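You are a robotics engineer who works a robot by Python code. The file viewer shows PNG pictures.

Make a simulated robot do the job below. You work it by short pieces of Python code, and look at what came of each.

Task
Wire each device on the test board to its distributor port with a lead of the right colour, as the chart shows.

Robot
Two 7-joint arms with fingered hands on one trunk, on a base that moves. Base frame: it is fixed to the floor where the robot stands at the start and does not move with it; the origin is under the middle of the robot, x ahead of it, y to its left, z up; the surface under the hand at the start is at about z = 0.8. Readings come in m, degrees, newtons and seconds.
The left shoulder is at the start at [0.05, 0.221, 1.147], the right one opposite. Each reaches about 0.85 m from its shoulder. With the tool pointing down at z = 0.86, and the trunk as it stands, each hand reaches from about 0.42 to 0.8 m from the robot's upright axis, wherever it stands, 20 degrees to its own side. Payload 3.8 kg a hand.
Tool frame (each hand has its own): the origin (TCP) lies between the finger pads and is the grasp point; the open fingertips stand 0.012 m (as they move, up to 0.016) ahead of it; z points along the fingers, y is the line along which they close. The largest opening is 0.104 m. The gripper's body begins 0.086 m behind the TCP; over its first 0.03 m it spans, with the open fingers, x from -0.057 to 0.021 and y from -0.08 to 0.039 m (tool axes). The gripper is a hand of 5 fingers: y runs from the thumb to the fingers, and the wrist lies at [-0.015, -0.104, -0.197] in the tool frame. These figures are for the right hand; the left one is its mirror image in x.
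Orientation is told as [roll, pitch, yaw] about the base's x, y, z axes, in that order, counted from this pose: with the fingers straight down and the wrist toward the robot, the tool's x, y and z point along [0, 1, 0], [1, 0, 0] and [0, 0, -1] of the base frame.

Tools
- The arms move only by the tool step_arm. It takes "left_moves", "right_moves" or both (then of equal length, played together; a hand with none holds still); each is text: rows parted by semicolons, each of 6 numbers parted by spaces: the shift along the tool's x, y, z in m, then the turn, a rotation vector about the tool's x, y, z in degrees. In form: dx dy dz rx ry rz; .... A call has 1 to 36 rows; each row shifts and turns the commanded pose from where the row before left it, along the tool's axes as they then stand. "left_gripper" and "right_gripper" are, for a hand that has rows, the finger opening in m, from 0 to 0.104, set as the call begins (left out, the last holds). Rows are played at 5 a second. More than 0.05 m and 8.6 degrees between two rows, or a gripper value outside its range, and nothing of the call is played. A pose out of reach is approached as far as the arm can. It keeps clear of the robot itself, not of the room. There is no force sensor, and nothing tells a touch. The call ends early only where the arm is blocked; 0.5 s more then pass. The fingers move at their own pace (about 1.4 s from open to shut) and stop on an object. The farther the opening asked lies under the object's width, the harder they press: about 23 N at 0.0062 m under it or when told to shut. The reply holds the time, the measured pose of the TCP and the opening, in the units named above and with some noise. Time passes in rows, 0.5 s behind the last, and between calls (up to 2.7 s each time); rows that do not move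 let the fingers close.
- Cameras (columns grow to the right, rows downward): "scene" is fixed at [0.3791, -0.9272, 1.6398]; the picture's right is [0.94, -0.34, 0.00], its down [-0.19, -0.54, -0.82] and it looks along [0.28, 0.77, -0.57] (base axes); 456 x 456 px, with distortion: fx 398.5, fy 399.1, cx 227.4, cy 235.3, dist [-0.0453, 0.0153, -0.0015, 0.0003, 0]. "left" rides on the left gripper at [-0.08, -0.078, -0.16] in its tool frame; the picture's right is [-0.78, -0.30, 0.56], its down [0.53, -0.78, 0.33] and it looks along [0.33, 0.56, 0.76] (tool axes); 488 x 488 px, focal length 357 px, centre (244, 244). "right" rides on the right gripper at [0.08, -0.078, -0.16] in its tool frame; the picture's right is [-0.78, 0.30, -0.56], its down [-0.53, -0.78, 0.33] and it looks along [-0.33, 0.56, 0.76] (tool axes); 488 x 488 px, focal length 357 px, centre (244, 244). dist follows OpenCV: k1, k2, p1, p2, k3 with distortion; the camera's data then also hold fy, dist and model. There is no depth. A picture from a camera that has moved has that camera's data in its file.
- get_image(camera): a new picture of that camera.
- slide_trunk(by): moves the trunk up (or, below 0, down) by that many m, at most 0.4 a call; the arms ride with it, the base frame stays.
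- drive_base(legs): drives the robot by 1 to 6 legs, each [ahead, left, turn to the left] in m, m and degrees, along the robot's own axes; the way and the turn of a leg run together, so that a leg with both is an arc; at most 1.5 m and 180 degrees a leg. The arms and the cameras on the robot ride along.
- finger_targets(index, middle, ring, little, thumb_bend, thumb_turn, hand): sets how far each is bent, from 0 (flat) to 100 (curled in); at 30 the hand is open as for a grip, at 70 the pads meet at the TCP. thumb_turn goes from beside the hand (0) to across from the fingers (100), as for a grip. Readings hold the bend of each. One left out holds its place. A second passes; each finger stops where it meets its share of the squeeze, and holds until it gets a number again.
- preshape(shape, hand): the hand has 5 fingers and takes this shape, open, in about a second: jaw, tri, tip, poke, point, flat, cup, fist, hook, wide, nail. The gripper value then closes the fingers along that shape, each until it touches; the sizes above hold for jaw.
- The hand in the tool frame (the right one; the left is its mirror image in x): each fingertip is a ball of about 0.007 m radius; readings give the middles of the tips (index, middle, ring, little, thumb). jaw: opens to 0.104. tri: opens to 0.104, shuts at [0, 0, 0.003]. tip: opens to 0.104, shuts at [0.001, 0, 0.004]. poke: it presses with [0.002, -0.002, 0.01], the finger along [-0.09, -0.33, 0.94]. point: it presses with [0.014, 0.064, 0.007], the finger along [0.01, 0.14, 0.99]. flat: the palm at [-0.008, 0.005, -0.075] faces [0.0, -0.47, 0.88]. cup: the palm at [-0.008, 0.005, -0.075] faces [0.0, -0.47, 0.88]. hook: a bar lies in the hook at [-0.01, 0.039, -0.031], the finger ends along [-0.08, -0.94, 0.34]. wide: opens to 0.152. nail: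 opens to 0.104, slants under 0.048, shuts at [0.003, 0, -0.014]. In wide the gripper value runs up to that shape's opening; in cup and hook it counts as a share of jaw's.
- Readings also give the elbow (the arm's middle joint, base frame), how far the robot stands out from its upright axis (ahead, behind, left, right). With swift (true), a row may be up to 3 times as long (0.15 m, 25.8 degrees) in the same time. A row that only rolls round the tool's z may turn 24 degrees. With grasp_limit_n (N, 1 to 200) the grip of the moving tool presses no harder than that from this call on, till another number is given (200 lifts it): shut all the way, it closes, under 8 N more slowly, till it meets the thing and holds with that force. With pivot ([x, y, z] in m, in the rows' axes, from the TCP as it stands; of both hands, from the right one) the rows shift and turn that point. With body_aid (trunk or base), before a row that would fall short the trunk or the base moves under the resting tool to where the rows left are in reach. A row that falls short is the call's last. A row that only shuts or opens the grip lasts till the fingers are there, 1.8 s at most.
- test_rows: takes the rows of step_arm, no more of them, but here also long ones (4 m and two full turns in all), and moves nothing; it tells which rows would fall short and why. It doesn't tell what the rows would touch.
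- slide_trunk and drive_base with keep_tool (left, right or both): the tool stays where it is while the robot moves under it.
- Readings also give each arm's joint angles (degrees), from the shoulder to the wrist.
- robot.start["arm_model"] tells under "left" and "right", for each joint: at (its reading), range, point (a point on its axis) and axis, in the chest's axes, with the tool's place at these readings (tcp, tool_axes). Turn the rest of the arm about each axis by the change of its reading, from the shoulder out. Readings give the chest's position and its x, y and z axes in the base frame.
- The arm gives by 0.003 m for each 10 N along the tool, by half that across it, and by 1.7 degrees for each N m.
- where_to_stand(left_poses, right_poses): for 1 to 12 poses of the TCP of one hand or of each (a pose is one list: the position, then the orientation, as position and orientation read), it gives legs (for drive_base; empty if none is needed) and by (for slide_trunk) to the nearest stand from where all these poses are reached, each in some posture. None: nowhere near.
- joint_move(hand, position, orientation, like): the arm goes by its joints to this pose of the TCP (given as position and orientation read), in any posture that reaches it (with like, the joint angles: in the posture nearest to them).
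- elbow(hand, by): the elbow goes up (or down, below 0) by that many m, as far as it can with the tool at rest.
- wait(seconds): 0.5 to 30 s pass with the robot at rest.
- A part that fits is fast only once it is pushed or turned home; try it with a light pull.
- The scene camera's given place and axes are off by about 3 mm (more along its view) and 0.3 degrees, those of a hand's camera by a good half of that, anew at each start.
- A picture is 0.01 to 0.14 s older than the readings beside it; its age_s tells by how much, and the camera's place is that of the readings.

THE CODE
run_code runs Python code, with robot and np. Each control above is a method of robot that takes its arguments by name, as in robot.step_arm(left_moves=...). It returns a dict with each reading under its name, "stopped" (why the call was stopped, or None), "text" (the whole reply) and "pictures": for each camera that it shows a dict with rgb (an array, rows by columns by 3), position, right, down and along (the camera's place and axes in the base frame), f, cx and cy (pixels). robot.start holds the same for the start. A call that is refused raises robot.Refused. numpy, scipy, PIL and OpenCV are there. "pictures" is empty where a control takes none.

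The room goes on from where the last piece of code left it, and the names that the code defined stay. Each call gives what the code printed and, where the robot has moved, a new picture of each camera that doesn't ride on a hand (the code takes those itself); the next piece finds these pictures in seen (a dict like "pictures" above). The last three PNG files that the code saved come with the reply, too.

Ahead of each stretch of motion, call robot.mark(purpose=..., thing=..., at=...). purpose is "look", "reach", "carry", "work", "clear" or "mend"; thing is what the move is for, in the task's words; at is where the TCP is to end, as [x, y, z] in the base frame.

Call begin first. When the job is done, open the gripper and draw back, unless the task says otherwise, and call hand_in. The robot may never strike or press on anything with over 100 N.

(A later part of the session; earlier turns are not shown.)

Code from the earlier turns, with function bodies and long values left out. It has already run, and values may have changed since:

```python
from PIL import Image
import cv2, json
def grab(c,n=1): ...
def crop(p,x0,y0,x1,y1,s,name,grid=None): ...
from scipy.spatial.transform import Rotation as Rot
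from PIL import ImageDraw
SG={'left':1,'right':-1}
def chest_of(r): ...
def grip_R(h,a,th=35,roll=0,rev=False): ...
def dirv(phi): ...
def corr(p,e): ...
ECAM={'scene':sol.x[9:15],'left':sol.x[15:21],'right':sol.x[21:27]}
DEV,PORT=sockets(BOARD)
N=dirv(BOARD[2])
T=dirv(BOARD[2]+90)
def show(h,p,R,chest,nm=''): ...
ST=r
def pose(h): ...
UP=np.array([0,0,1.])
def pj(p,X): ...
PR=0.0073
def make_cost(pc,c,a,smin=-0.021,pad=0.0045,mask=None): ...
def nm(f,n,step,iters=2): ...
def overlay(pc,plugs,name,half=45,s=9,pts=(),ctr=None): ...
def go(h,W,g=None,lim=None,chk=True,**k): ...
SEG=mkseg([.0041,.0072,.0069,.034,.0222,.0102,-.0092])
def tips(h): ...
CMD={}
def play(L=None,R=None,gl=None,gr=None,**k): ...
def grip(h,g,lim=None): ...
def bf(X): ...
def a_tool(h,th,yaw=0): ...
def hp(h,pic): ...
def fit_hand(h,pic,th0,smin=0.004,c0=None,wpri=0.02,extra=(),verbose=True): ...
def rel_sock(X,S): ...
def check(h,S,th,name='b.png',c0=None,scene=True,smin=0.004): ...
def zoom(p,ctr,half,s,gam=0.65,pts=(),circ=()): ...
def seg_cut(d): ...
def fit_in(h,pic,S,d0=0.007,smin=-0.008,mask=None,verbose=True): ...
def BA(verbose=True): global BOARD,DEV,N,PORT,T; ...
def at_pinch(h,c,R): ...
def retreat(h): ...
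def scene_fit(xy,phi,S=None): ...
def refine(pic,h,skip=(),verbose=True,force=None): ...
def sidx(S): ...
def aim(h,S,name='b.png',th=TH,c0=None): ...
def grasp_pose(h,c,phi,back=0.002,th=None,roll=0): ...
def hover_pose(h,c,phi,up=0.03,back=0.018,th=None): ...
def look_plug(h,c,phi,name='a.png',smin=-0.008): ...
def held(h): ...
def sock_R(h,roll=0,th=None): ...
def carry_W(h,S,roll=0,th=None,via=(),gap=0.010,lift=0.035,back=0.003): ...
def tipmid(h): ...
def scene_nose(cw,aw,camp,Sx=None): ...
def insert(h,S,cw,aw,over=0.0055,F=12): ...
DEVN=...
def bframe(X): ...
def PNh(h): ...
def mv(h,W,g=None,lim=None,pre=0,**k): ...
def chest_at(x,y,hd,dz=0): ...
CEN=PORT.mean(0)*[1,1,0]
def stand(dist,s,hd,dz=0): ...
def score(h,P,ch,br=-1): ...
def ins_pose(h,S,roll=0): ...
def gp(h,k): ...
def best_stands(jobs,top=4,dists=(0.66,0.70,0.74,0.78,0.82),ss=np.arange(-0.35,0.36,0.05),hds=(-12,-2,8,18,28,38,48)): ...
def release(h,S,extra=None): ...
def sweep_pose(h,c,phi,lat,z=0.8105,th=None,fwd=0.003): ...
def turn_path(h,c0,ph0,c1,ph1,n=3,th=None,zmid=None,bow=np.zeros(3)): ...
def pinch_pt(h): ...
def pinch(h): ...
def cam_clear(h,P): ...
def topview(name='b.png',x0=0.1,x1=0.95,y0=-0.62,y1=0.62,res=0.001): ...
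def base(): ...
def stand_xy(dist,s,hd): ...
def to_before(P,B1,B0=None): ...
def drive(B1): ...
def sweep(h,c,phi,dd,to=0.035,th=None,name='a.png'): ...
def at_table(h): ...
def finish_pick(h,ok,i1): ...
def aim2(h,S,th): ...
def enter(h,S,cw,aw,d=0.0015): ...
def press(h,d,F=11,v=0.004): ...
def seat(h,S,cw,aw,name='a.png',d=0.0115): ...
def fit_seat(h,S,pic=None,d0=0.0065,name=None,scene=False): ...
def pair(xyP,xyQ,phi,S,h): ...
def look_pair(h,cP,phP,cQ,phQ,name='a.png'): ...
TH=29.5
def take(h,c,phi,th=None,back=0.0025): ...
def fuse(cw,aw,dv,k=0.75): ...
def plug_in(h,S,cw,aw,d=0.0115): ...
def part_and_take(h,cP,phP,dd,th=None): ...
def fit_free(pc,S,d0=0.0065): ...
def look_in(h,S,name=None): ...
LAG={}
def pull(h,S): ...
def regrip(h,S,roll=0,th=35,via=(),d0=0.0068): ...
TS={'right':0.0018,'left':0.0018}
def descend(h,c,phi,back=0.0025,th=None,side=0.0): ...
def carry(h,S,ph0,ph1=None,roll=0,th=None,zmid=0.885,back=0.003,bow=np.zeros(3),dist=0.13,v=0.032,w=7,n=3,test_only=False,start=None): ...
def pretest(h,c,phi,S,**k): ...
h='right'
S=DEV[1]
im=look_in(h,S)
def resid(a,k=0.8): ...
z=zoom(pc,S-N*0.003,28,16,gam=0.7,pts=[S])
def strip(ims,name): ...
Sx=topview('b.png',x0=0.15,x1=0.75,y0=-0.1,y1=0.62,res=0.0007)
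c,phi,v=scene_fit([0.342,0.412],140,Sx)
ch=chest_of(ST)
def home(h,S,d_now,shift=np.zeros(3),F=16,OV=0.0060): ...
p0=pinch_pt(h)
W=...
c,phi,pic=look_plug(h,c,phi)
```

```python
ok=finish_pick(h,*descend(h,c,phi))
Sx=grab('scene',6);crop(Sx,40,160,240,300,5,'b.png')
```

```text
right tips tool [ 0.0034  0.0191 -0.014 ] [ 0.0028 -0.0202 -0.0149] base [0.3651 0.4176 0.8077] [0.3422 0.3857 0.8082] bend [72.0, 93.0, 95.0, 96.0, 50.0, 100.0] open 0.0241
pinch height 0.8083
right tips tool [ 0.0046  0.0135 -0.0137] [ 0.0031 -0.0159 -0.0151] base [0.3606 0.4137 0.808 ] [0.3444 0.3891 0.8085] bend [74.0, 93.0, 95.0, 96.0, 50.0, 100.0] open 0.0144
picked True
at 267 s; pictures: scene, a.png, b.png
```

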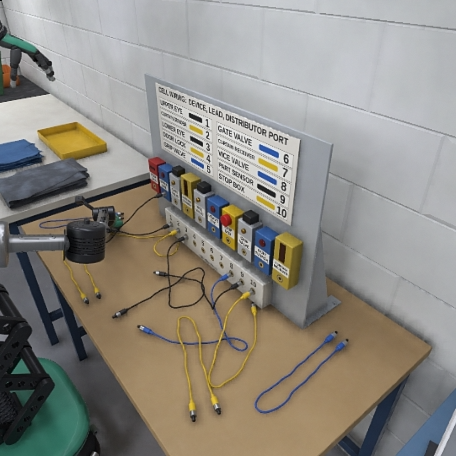

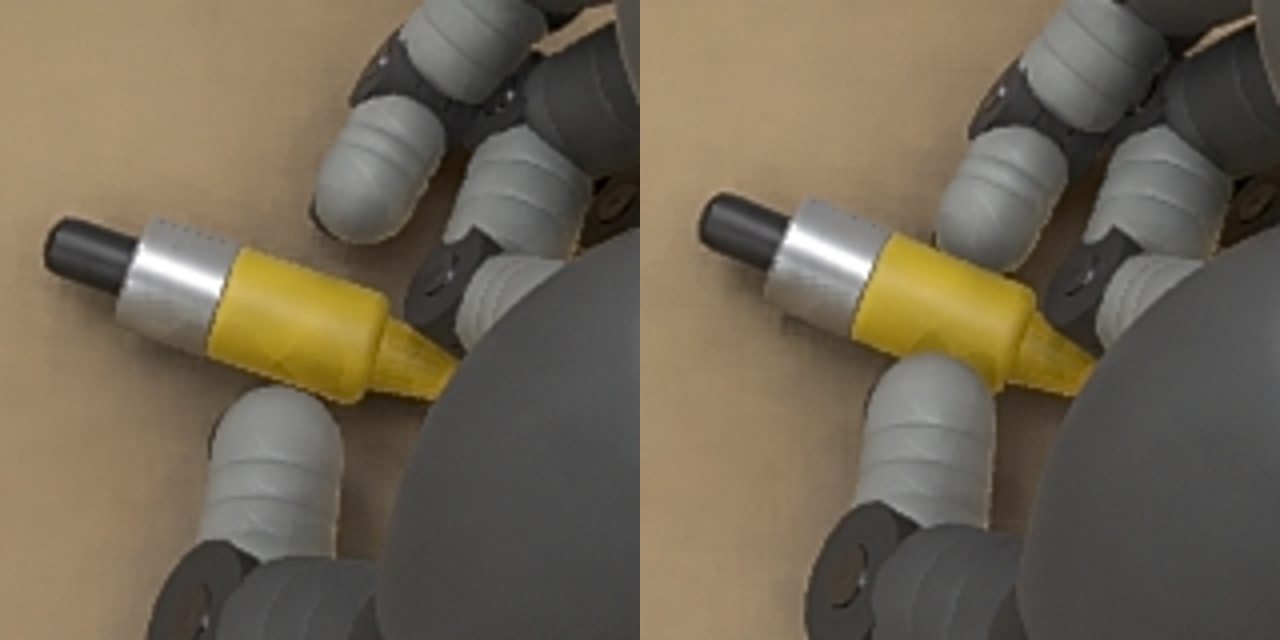

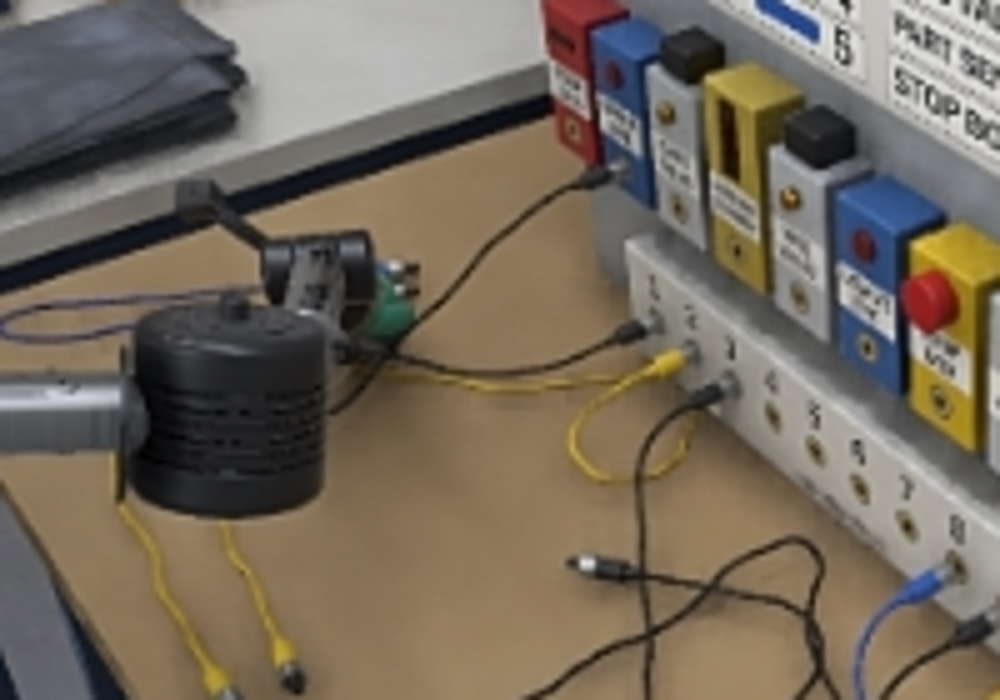

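```python
S=DEV[3]
ok=carry(h,S,phi,th=30,zmid=0.915,dist=0.13,n=3,bow=-N*0.02)
if ok: cw,aw,pic,dv=aim2(h,S,30)
```

```text
test right 27 every row is in reach
err [-1.   0.6  0.5] 0.54
right p [0.5963, 0.1617, 0.9512] o [29.9, -0.4, -71.3] open 0.0093 q [91.5, 28.8, -85.7, 79.1, 39.5, -105.0, 148.2] elbow [0.3315, -0.0787, 1.1156] t 273.2
right tips tool [ 0.0037  0.0112 -0.0126] [ 0.0022 -0.0145 -0.0158] base [0.597  0.1502 0.964 ] [0.586  0.1736 0.9659] bend [74.0, 97.0, 99.0, 100.0, 50.0, 100.0] open 0.0093
sockets [2, 3, 4, 13, 14] cam fix [-0.3 -0.1 -0.3 -0.   0.2  0.2] res [[0.0, -0.0], [-0.0, 0.0], [-0.1, -0.1], [-0.0, 0.2], [0.0, -0.1]]
in hand: along,lat,up,pitch,yaw [  1.38  -0.07  -0.77 -28.55   4.63] cost 9.31 nose tool [ 0.0377  0.0017 -0.0121]
target seen True nose rel (n,left,up) [-16.9  -1.2  15.3] axis left,up [-4.2 27.4] hand-cmd [-1.1  0.9 -0. ]
scene: blob off px [-0.46 -0.33] -> along ray mm -1.87 J 0.3
at 273 s; pictures: scene, c.png
```

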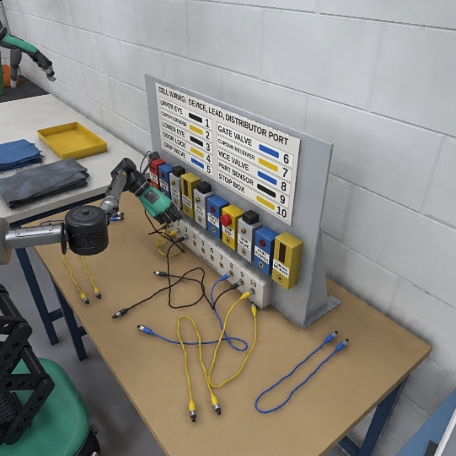

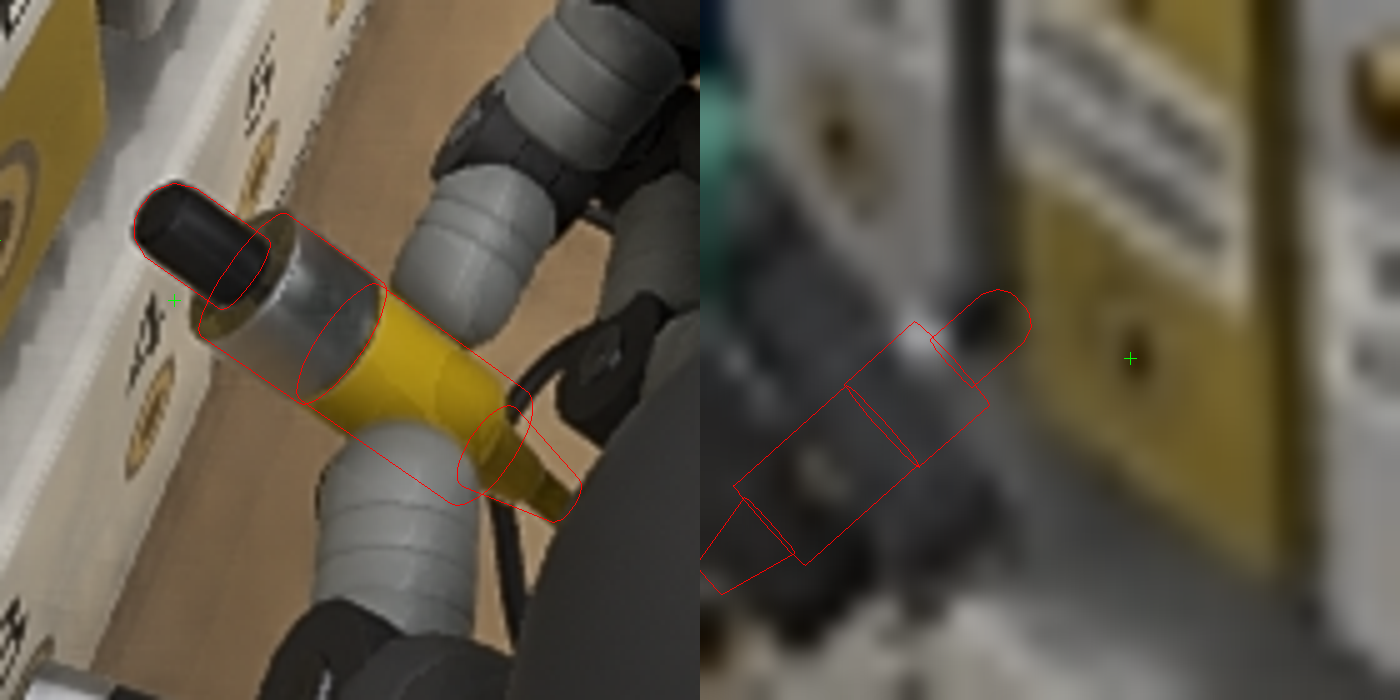

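```python
Sx=grab('scene',8);crop(Sx,70,160,230,290,6,'b.png')
Image.fromarray(pic['rgb']).resize((976,976),Image.BICUBIC).save('a.png')
pl=grab('left',3);Image.fromarray(pl['rgb']).resize((976,976),Image.BICUBIC).save('c.png')
print(PR)
```

```text
0.0073
at 273 s; pictures: b.png, a.png, c.png
```

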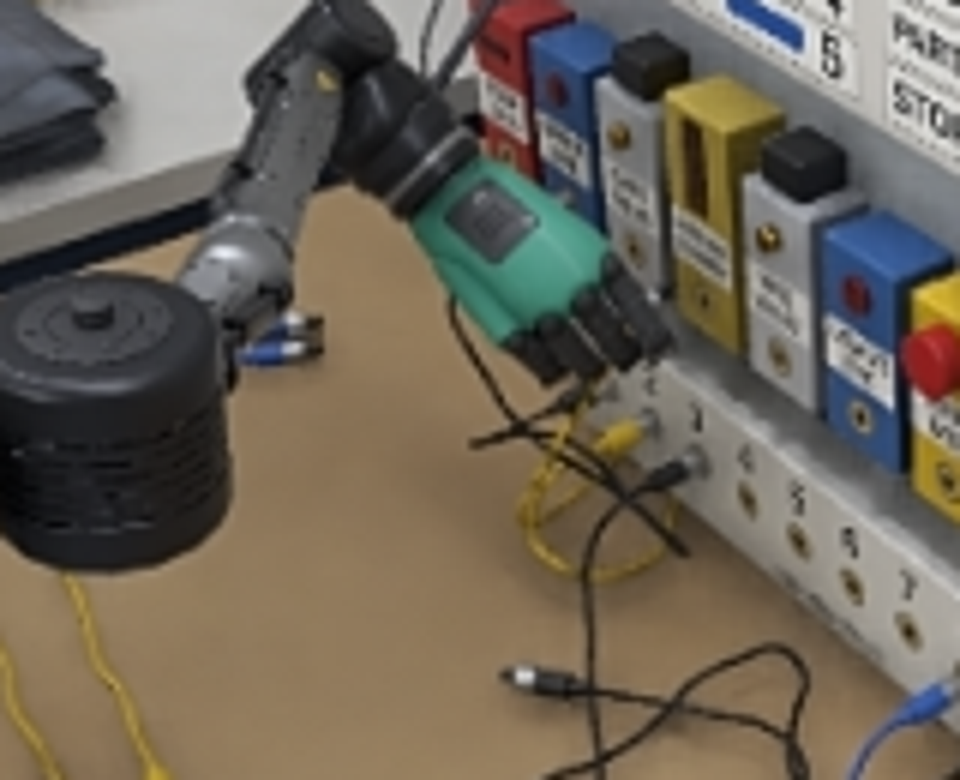

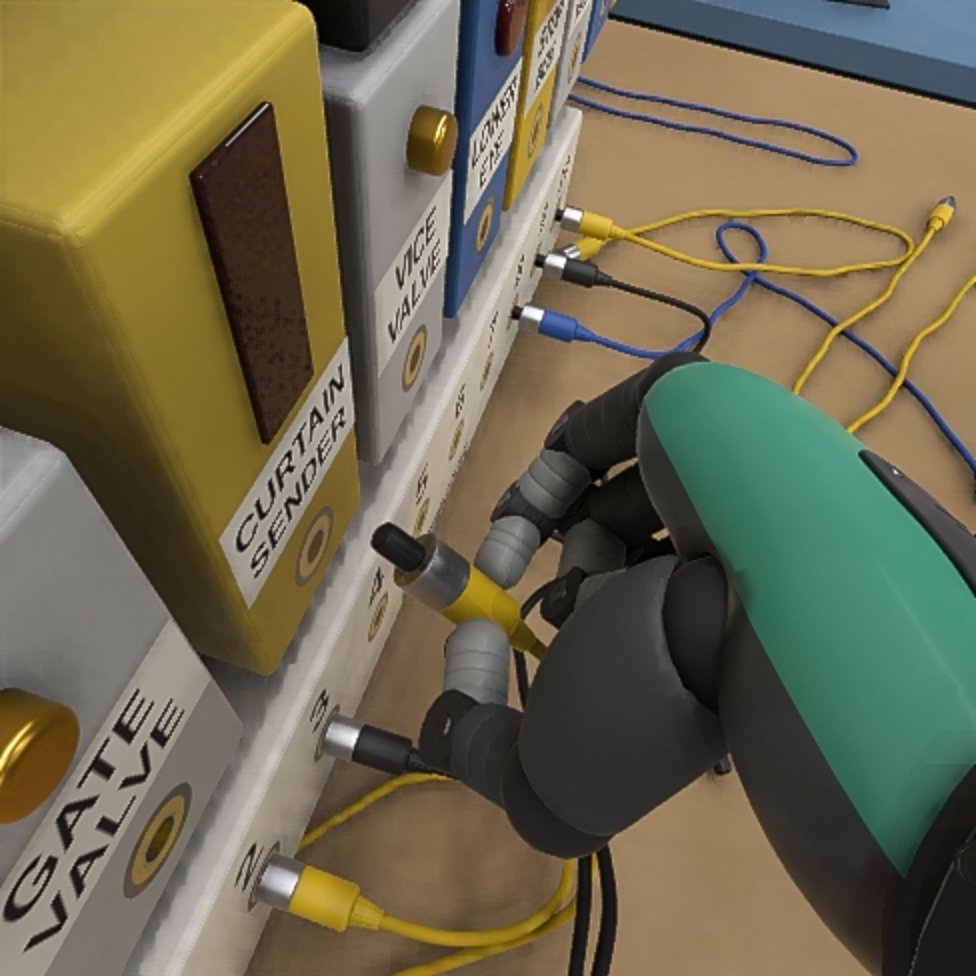

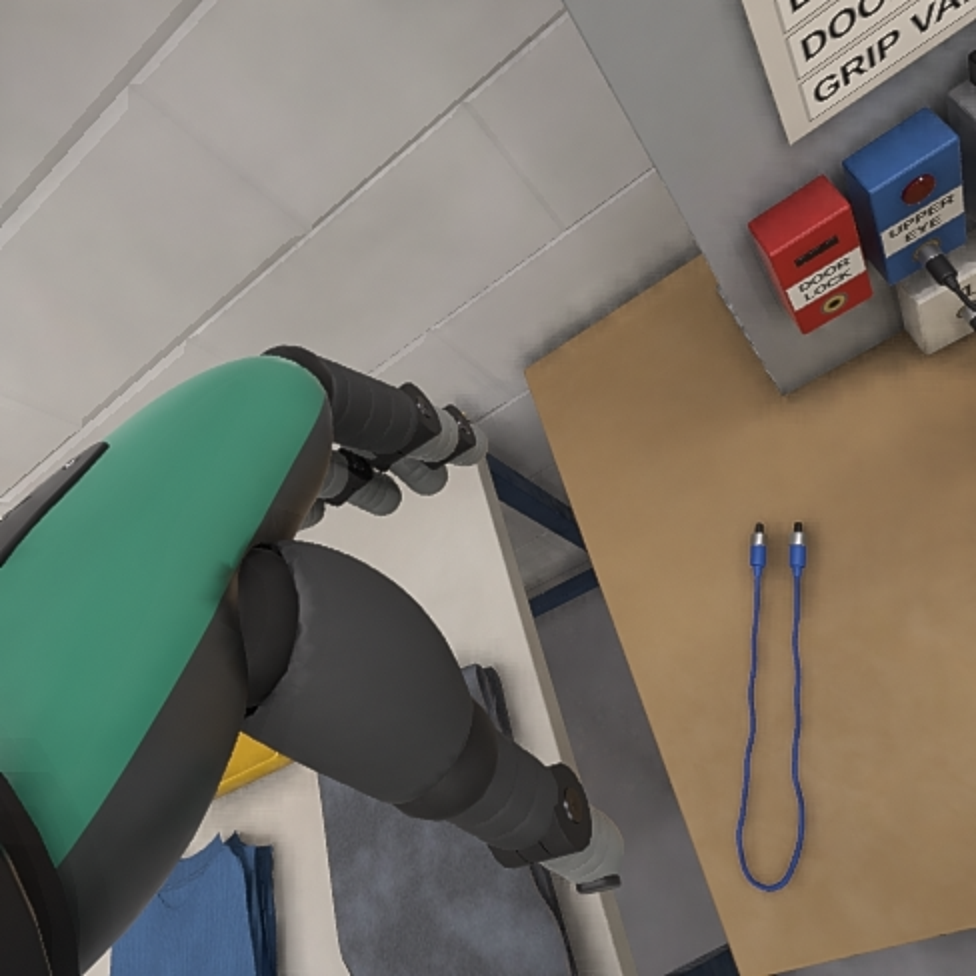

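```python
def approach(h,S,cw,aw,dpitch,gap=0.003,kyaw=0.7,dz=-0.0008):
    robot.mark(purpose='work',thing='plug into '+('port %d'%(sidx(S)-9) if sidx(S)>9 else DEVN[sidx(S)].lower()),at=(S-N*0.03).tolist())
    p,R=CMD[h];nose=cw+aw*0.034;yaw=np.arctan2(aw@T,aw@N)
    dR=Rot.from_rotvec(T*np.radians(dpitch)).as_matrix()@Rot.from_rotvec(-UP*yaw*kyaw).as_matrix()
    tgt=S-N*gap+UP*dz;P=(tgt+dR@(p-nose),dR@R)
    mid=(0.5*(P[0]+p)-N*0.002+UP*(P[0]-p)[2]*0.3,(Rot.from_matrix(dR)**0.7).as_matrix()@R) if hasattr(Rot,'__pow__') else P
    mv(h,[mid,P],v=0.008,blend=0.004,ramp=1);print('axis now',np.round(np.degrees([(dR@aw)@T,np.arcsin((dR@aw)[2])]),1),'cam',cam_clear(h,(P[0]+N*(gap+0.012),P[1])))
dR=Rot.from_rotvec(T*np.radians(7)).as_matrix();print(np.degrees(np.arcsin((dR@aw)[2])))
approach(h,S,cw,aw,7)
cw,aw,pic=aim(h,S,th=30,c0=[1.4,0,-0.7,-28,4.6],name='c.png');dv=scene_nose(cw,aw,pic['position'])
```

```text
21.54412184856288
axis now [-1.3 21.5] cam [ 0.0053 -0.1793  1.1233]
sockets [4] cam fix [-0.3 -1.1 -0.2 -0.7  0.3  0.1] res [[-0.0, -0.1]]
in hand: along,lat,up,pitch,yaw [  1.24   0.14  -1.03 -26.71   4.82] cost 10.41 nose tool [ 0.0374  0.002  -0.0109]
target seen False nose rel (n,left,up) [-1.8  0.7 -1.6] axis left,up [-1.6 19.3] hand-cmd [-0.2  2.   0.6]
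scene: blob off px [-0.02 -1.04] -> along ray mm -2.87 J 0.29
at 274 s; pictures: scene, c.png
```

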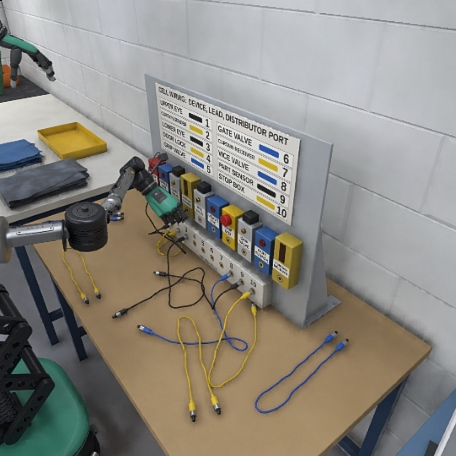

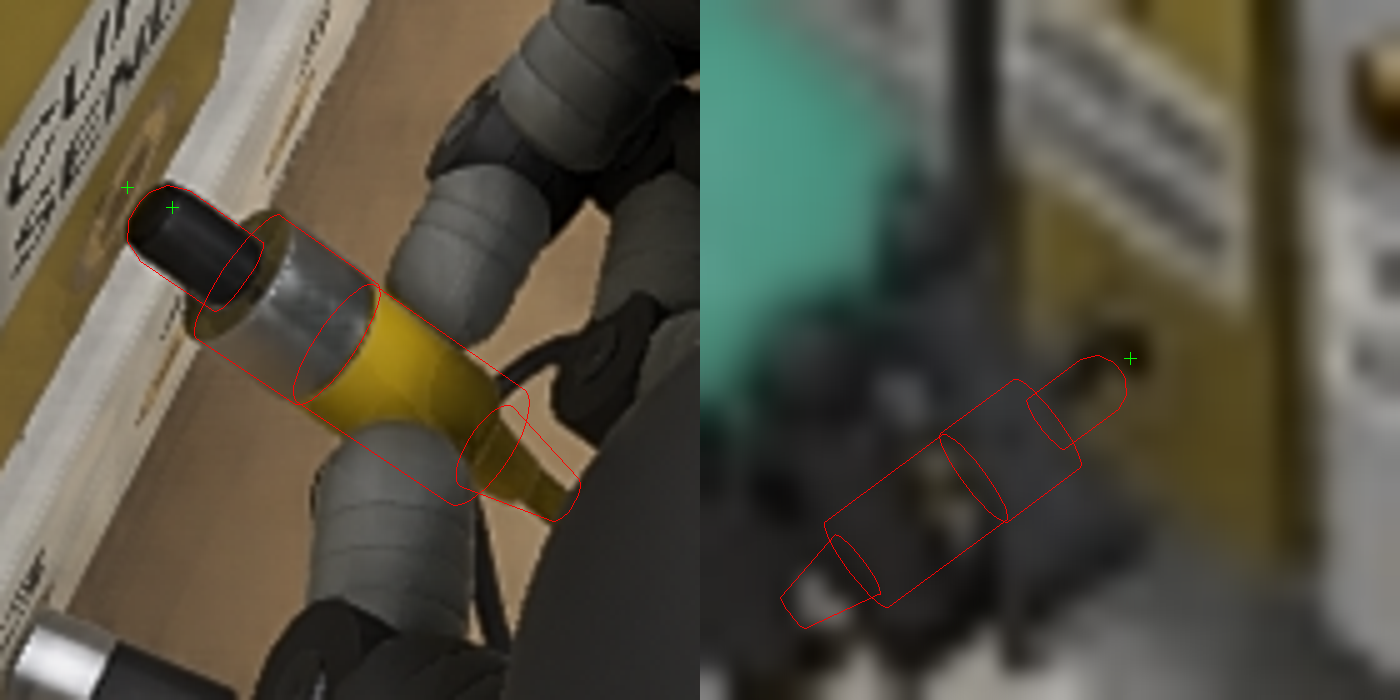

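```python
def lever(h,S,nose,aw,d1=0.0022,left=2.5):
    p,R=CMD[h];L=0.0355;pit=np.arcsin(aw[2]);sh=S-nose;gap=sh@N;sh=sh-N*gap-UP*0.0003
    rise=L*(np.sin(pit)-np.sin(np.radians(left)));adv=L*(np.cos(np.radians(left))-np.cos(pit))
    lat=T*(aw@T)*L*0.6
    p1=p+sh+N*max(gap-0.001,0)*0.8;p2=p+sh+N*(gap+d1)+UP*0.0005
    mv(h,[(p1,R),(p2,R),(p2+UP*rise+lat+N*max(0.0015-adv,0),R)],v=0.004,blend=0.0015,ramp=1)
    return d1+max(adv,0.0015)
nose=S-N*0.0018+T*0.0011-UP*0.0007
d=lever(h,S,nose,aw);print(d)
im=look_in(h,S);c,a,d=fit_seat(h,S,d0=d,name='b.png');strip([im],'a.png')
```

```text
0.004248573649520242
no sockets seen
lag 0.4 tipmid [-29.9   0.2  -1.1] open 0.0092 no sockets seen
depth 2.5 yaw,pitch [ 1.1 18.4] lat -0.7 cost 11.9 tipmid-centre [0.1 1.5 8.5] nsock 0
at 276 s; pictures: scene, b.png, a.png
```

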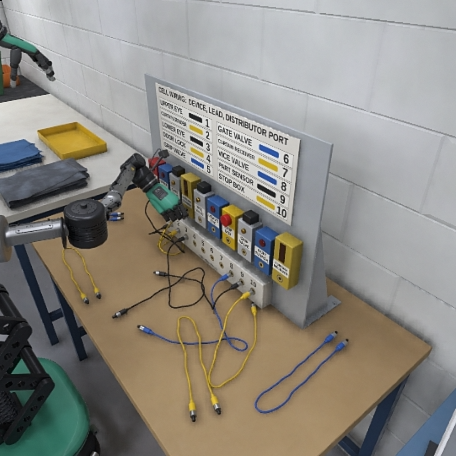

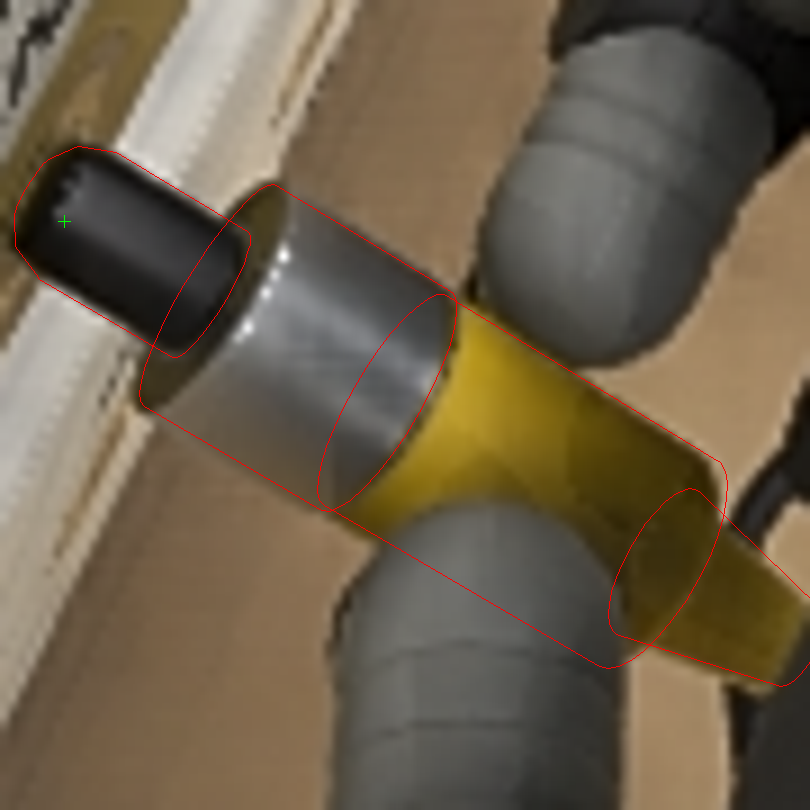

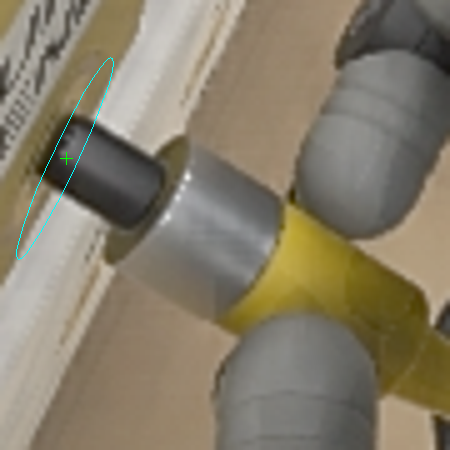

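```python
ps=[robot.get_image(camera='right')['pictures']['right']['position'] for i in range(6)];print(np.round((np.array(ps)-np.mean(ps,0))*1e3,2))
cw,aw,pic=aim(h,S,th=30,c0=[1.4,0,-0.7,-18,4.6],name='c.png');tips(h)
Image.fromarray(pic['rgb']).resize((976,976),Image.BICUBIC).save('a.png')
```

```text
[[0. 0. 0.]
 [0. 0. 0.]
 [0. 0. 0.]
 [0. 0. 0.]
 [0. 0. 0.]
 [0. 0. 0.]]
no sockets seen
in hand: along,lat,up,pitch,yaw [ -1.66  -0.91  -2.1  -12.55   5.89] cost 11.3 nose tool [ 0.0327  0.0013 -0.003 ]
target seen False nose rel (n,left,up) [ 1.9 -0.4  0.3] axis left,up [-2.4  5.6] hand-cmd [0.7 1.9 0.3]
right tips tool [ 0.0034  0.0098 -0.0138] [ 0.0024 -0.0143 -0.0137] base [0.6113 0.1548 0.963 ] [0.6016 0.1769 0.9626] bend [75.0, 98.0, 100.0, 100.0, 50.0, 100.0] open 0.0092
at 276 s; pictures: c.png, a.png
```

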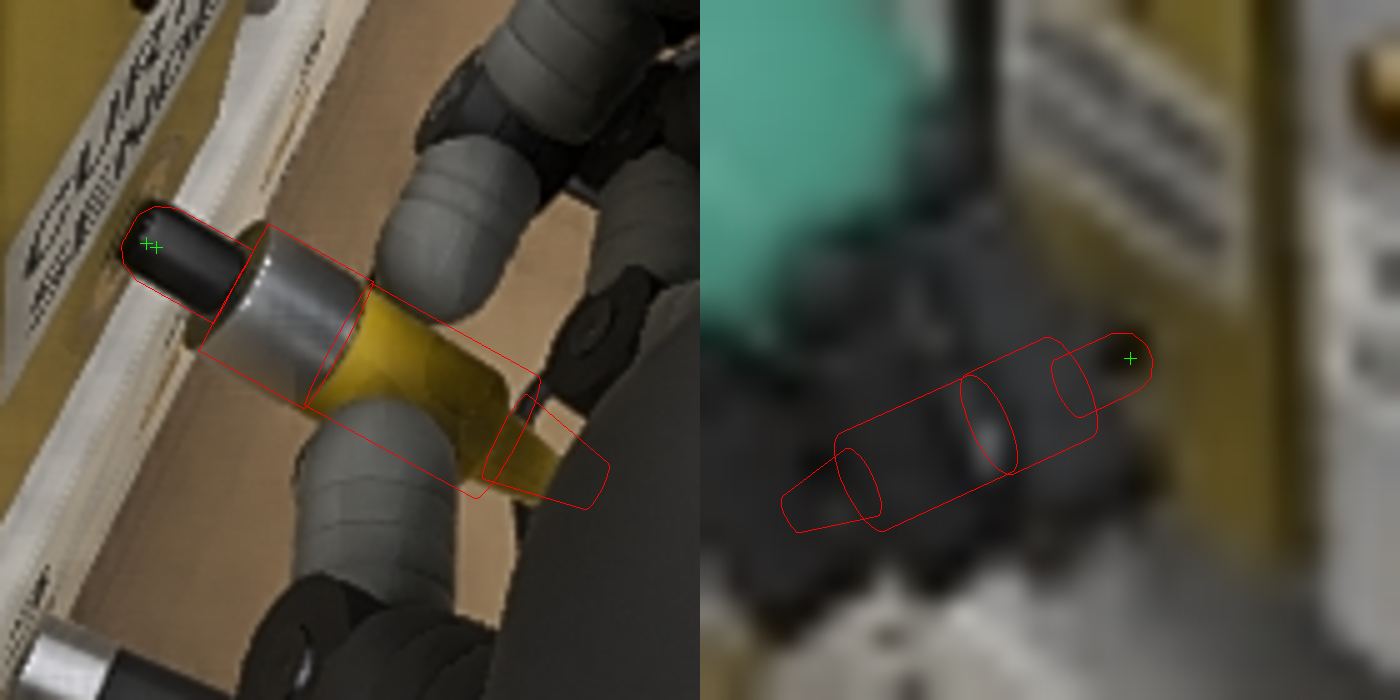

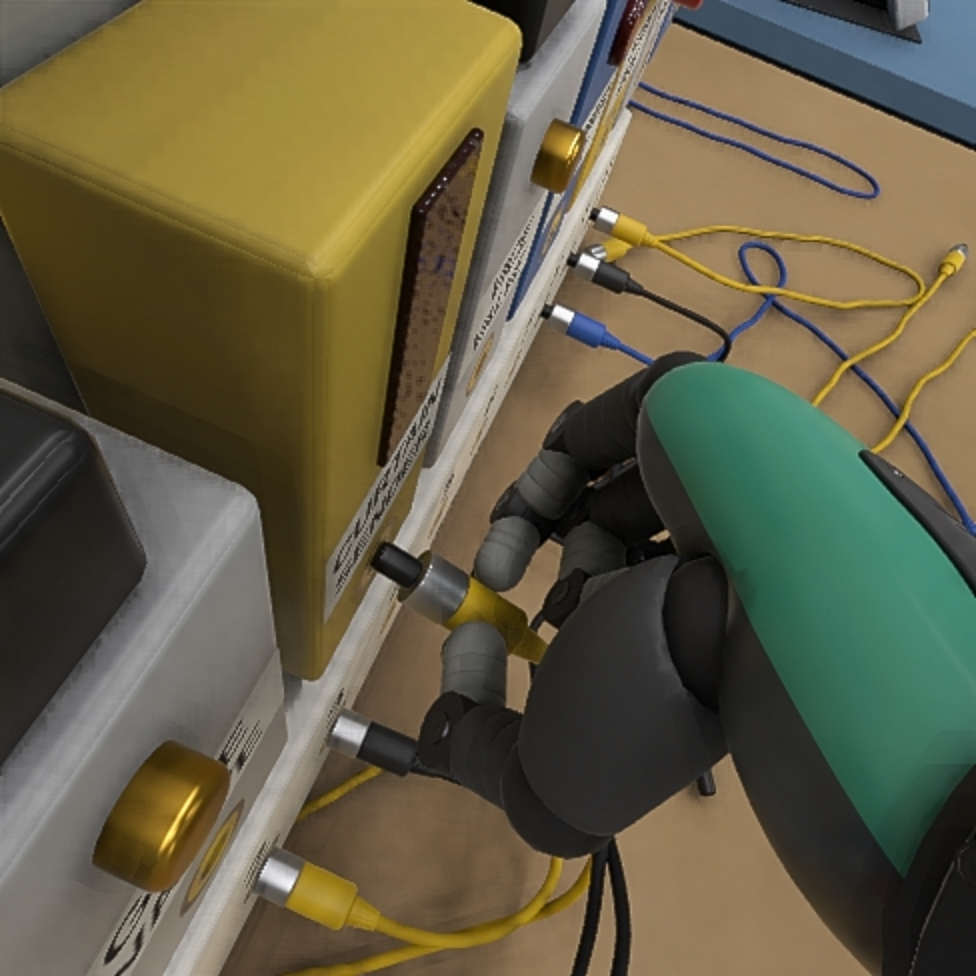

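```python
def fit_any(h,pic,c0,a0,smin=-0.012,pc=None,wr=0.0):
    pc=pc or corr(pic,ECAM[h]);p,R=hp(h,pic);F=np.array(ST[h+'_fingertips']);m=np.ones(pic['rgb'].shape[:2],np.uint8)
    for f,rr in ((F[4],19),(F[0],14)):
        u=pj(corr(pic,ECAM[h]),p+R@f)[0];cv2.circle(m,(int(u[0]),int(u[1])),rr,0,-1)
    c=c0.copy();a=a0.copy()
    for rd in range(3):
        v=c-pc['position'];v/=np.linalg.norm(v);e1=np.cross(v,a);e1/=np.linalg.norm(e1);e2=np.cross(v,e1)
        def mk(x):
            aa=a+T*np.radians(x[3])+UP*np.radians(x[4]);return c+(v*x[0]+e1*x[1]+e2*x[2])*1e-3,aa/np.linalg.norm(aa)
        k=make_cost(pc,c,a,smin,pad=0.003,mask=m)
        x,val=nm(lambda x:k(*mk(x))+wr*x[0]**2,5,[3,.7,.7,3,3]);c,a=mk(x)
    return c,a,val
pic=grab(h,6);pc=corr(pic,ECAM[h]);p,R=hp(h,pic);ims=[]
for up0 in (0,0.005,0.010):
    a0=N*np.cos(.3)+UP*np.sin(.3);v=S-pc['position'];v/=np.linalg.norm(v)
    c1,a1,val=fit_any(h,pic,S+N*0.002-a0*0.034-v*up0,a0)
    print('nose',rel_sock(c1+a1*0.034,S),'axis',np.round(np.degrees([a1@T,np.arcsin(a1[2])]),1),'tipmid-centre',rel_sock(p+R@tipmid(h),c1),round(val,2))
    ims.append(overlay(pc,[(c1,a1)],None,half=50,s=6,pts=[S]))
strip(ims,'a.png')
Sx=grab('scene',12);Sc=corr(Sx,ECAM['scene']);strip([zoom(Sc,S-N*0.01,16,25,gam=0.5,pts=[S])],'b.png')
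```

```text
nose [ 2.3 -1.3 -0.3] axis [ 2.  20.9] tipmid-centre [-0.5  2.6 11.3] 10.47
nose [ 2.3 -1.1  0. ] axis [ 2. 21.] tipmid-centre [-0.5  2.5 11. ] 10.47
nose [ 2.3 -1.1  0.1] axis [ 1.9 20.7] tipmid-centre [-0.4  2.4 10.9] 10.44
at 276 s; pictures: a.png, b.png
```

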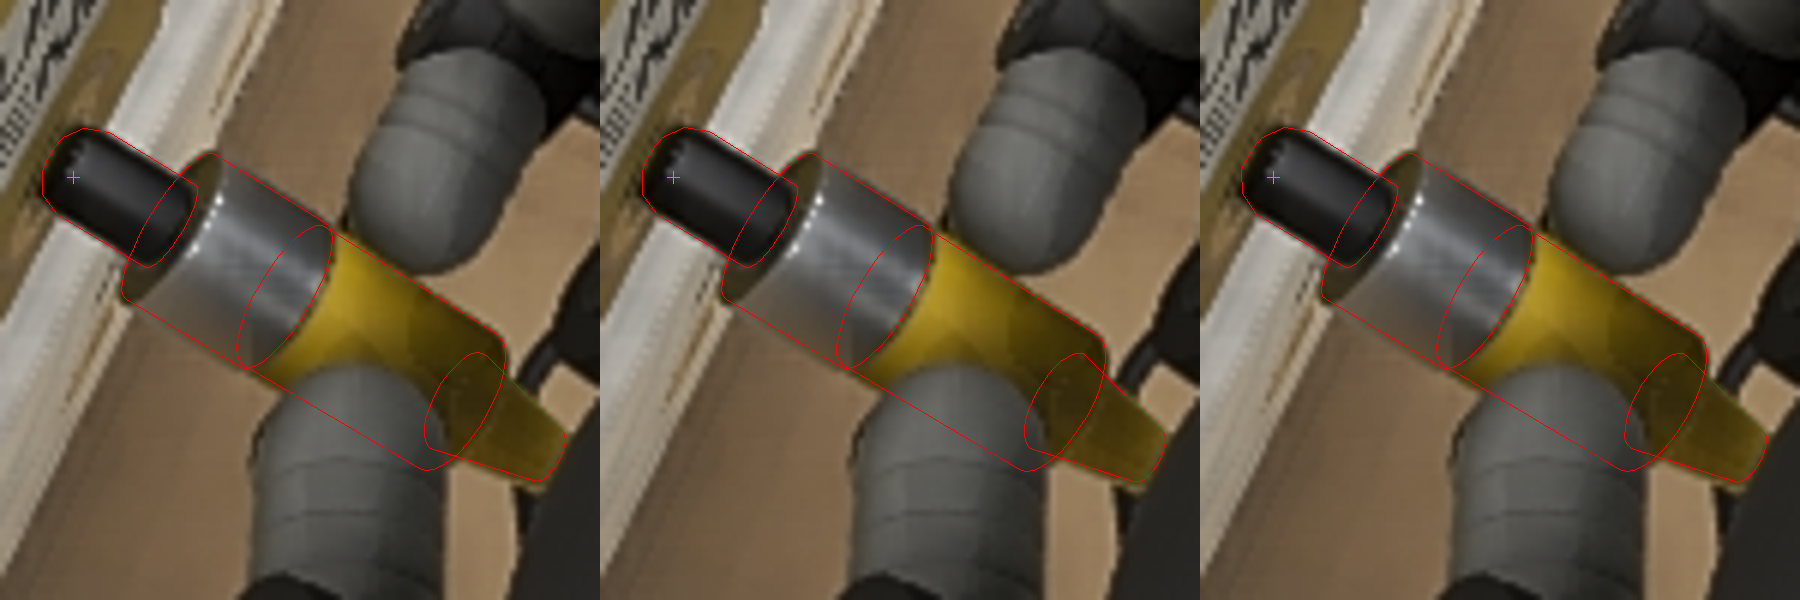

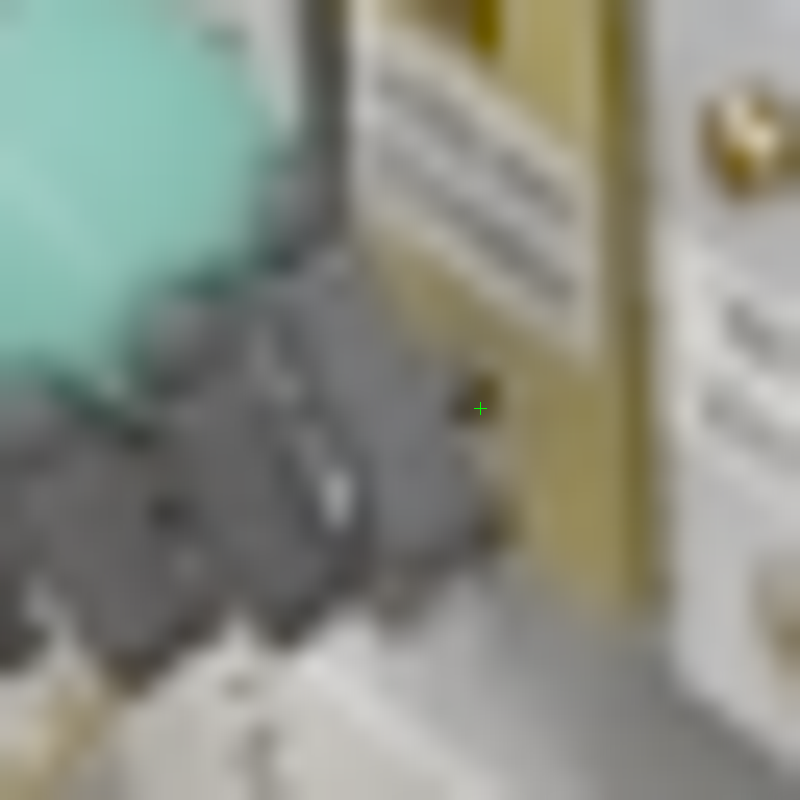

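```python
ims=[]
for k in (1,2):
    c1,a1,val=fit_any(h,pic,PORT[k]-N*0.022,N.copy(),smin=-0.012)
    print(k+1,'nose',rel_sock(c1+a1*0.034,PORT[k]),'axis',np.round(np.degrees([a1@T,np.arcsin(a1[2])]),1),round(val,2))
    ims.append(overlay(pc,[(c1,a1)],None,half=40,s=8,pts=[PORT[k]]))
strip(ims,'b.png')
strip([zoom(pc,S,24,20,gam=0.5,pts=[S])],'a.png');print(SEG);print(rel_sock(pc['position'],S))
```

```text
2 nose [13.5  0.2  5.2] axis [0.1 7.1] 7.66
3 nose [ 12.5  -2.4 -12.4] axis [ 0.5 -6.8] 6.13
[('nose', [(0.0222, 0.0041), (0.031000000000000003, 0.0041), (0.033, 0.0032800000000000004), (0.034, 0.0018450000000000003)]), ('collar', [(0.0102, 0.0072), (0.0222, 0.0072)]), ('body', [(-0.0092, 0.0069), (0.0102, 0.0069)]), ('cone', [(-0.0092, 0.0048), (-0.019700000000000002, 0.0026)])]
[-21.4  75.7 163.8]
at 276 s; pictures: b.png, a.png
```

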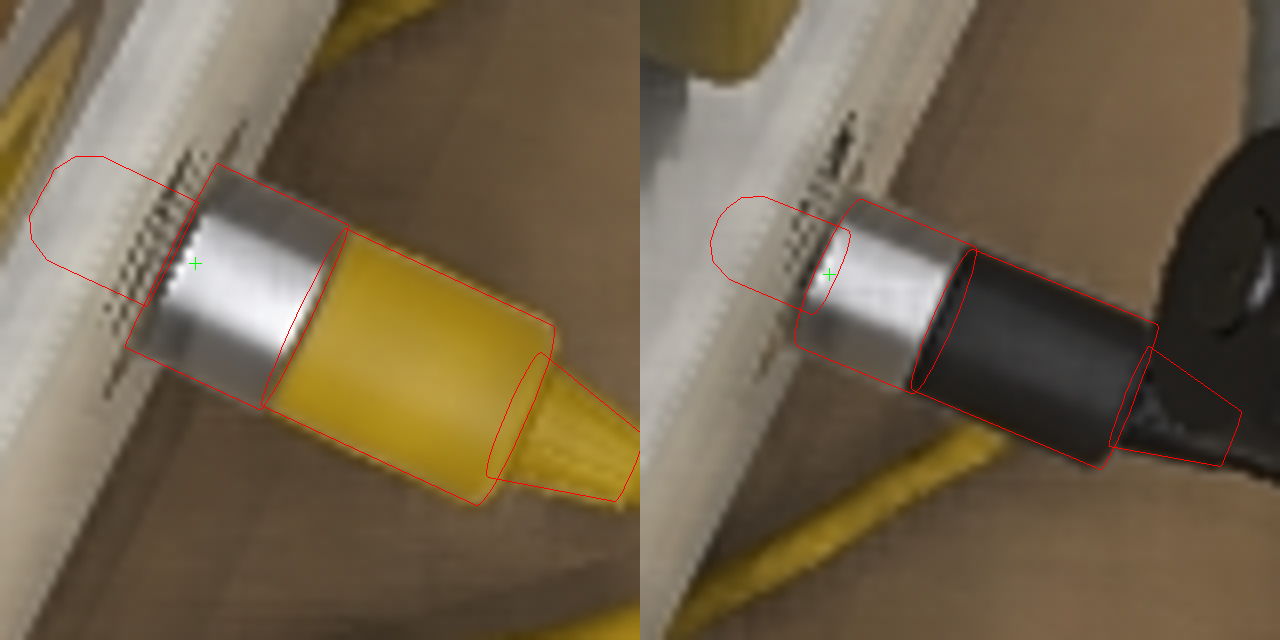

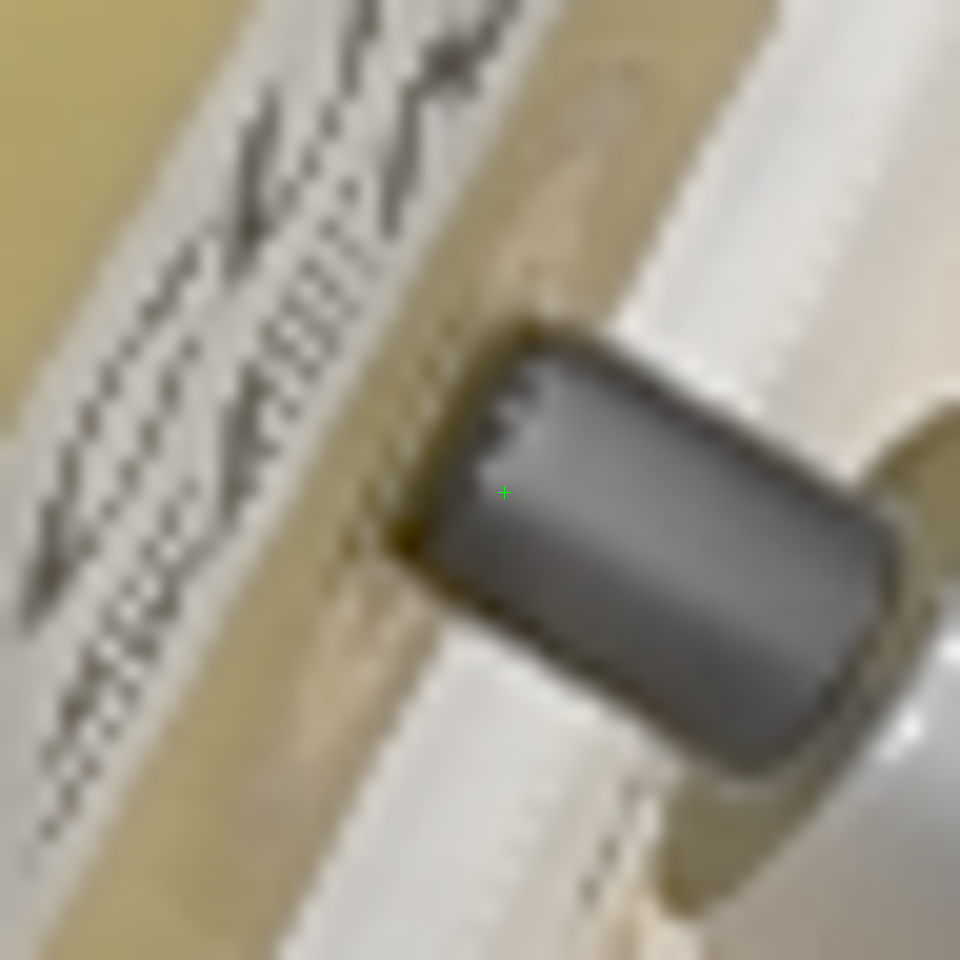

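```python
def faceview(pc,s0,s1,z0,z1,res=0.00025,n=0.0,name=None):
    ss=np.arange(s0,s1,res);zs=np.arange(z1,z0,-res);SS,ZZ=np.meshgrid(ss,zs)
    C0=PORT[0]+T*((CEN-PORT[0])@T)
    P=C0[None,:]+N*n-T[None,:]*SS.ravel()[:,None];P[:,2]=ZZ.ravel();uv=pj(pc,P)
    im=cv2.remap(pc['rgb'],uv[:,0].reshape(SS.shape).astype(np.float32),uv[:,1].reshape(SS.shape).astype(np.float32),cv2.INTER_CUBIC)
    I=Image.fromarray(im);d=ImageDraw.Draw(I)
    for z in np.arange(np.ceil(z0*100)/100,z1,0.01):
        r=(z1-z)/res;d.line([(0,r),(8,r)],fill=(255,0,0));d.text((10,r-5),f'{z:.2f}',fill=(255,0,0))
        for s in np.arange(np.ceil(s0*100)/100,s1,0.01): d.point([((s-s0)/res,r)],fill=(255,0,0));d.point([((s-s0)/res+1,r)],fill=(255,0,0))
    for s in np.arange(np.ceil(s0*50)/50,s1,0.02): d.text(((s-s0)/res-12,2),f'{s:.2f}',fill=(255,0,0))
    if name:I.save(name)
    return I
faceview(Sc,-0.16,0.22,0.83,1.11,name='a.png')
pl=grab('left',4);faceview(corr(pl,ECAM['left']),-0.38,-0.2,0.83,1.11,name='b.png')
print([round((DEV[k]-PORT[0])@N*1e3,1) for k in range(10)])
```

```text
[np.float64(-0.0), np.float64(-0.0), np.float64(-0.0), np.float64(-0.0), np.float64(-0.0), np.float64(-0.0), np.float64(-0.0), np.float64(-0.0), np.float64(-0.0), np.float64(-0.0)]
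at 276 s; pictures: a.png, b.png
```

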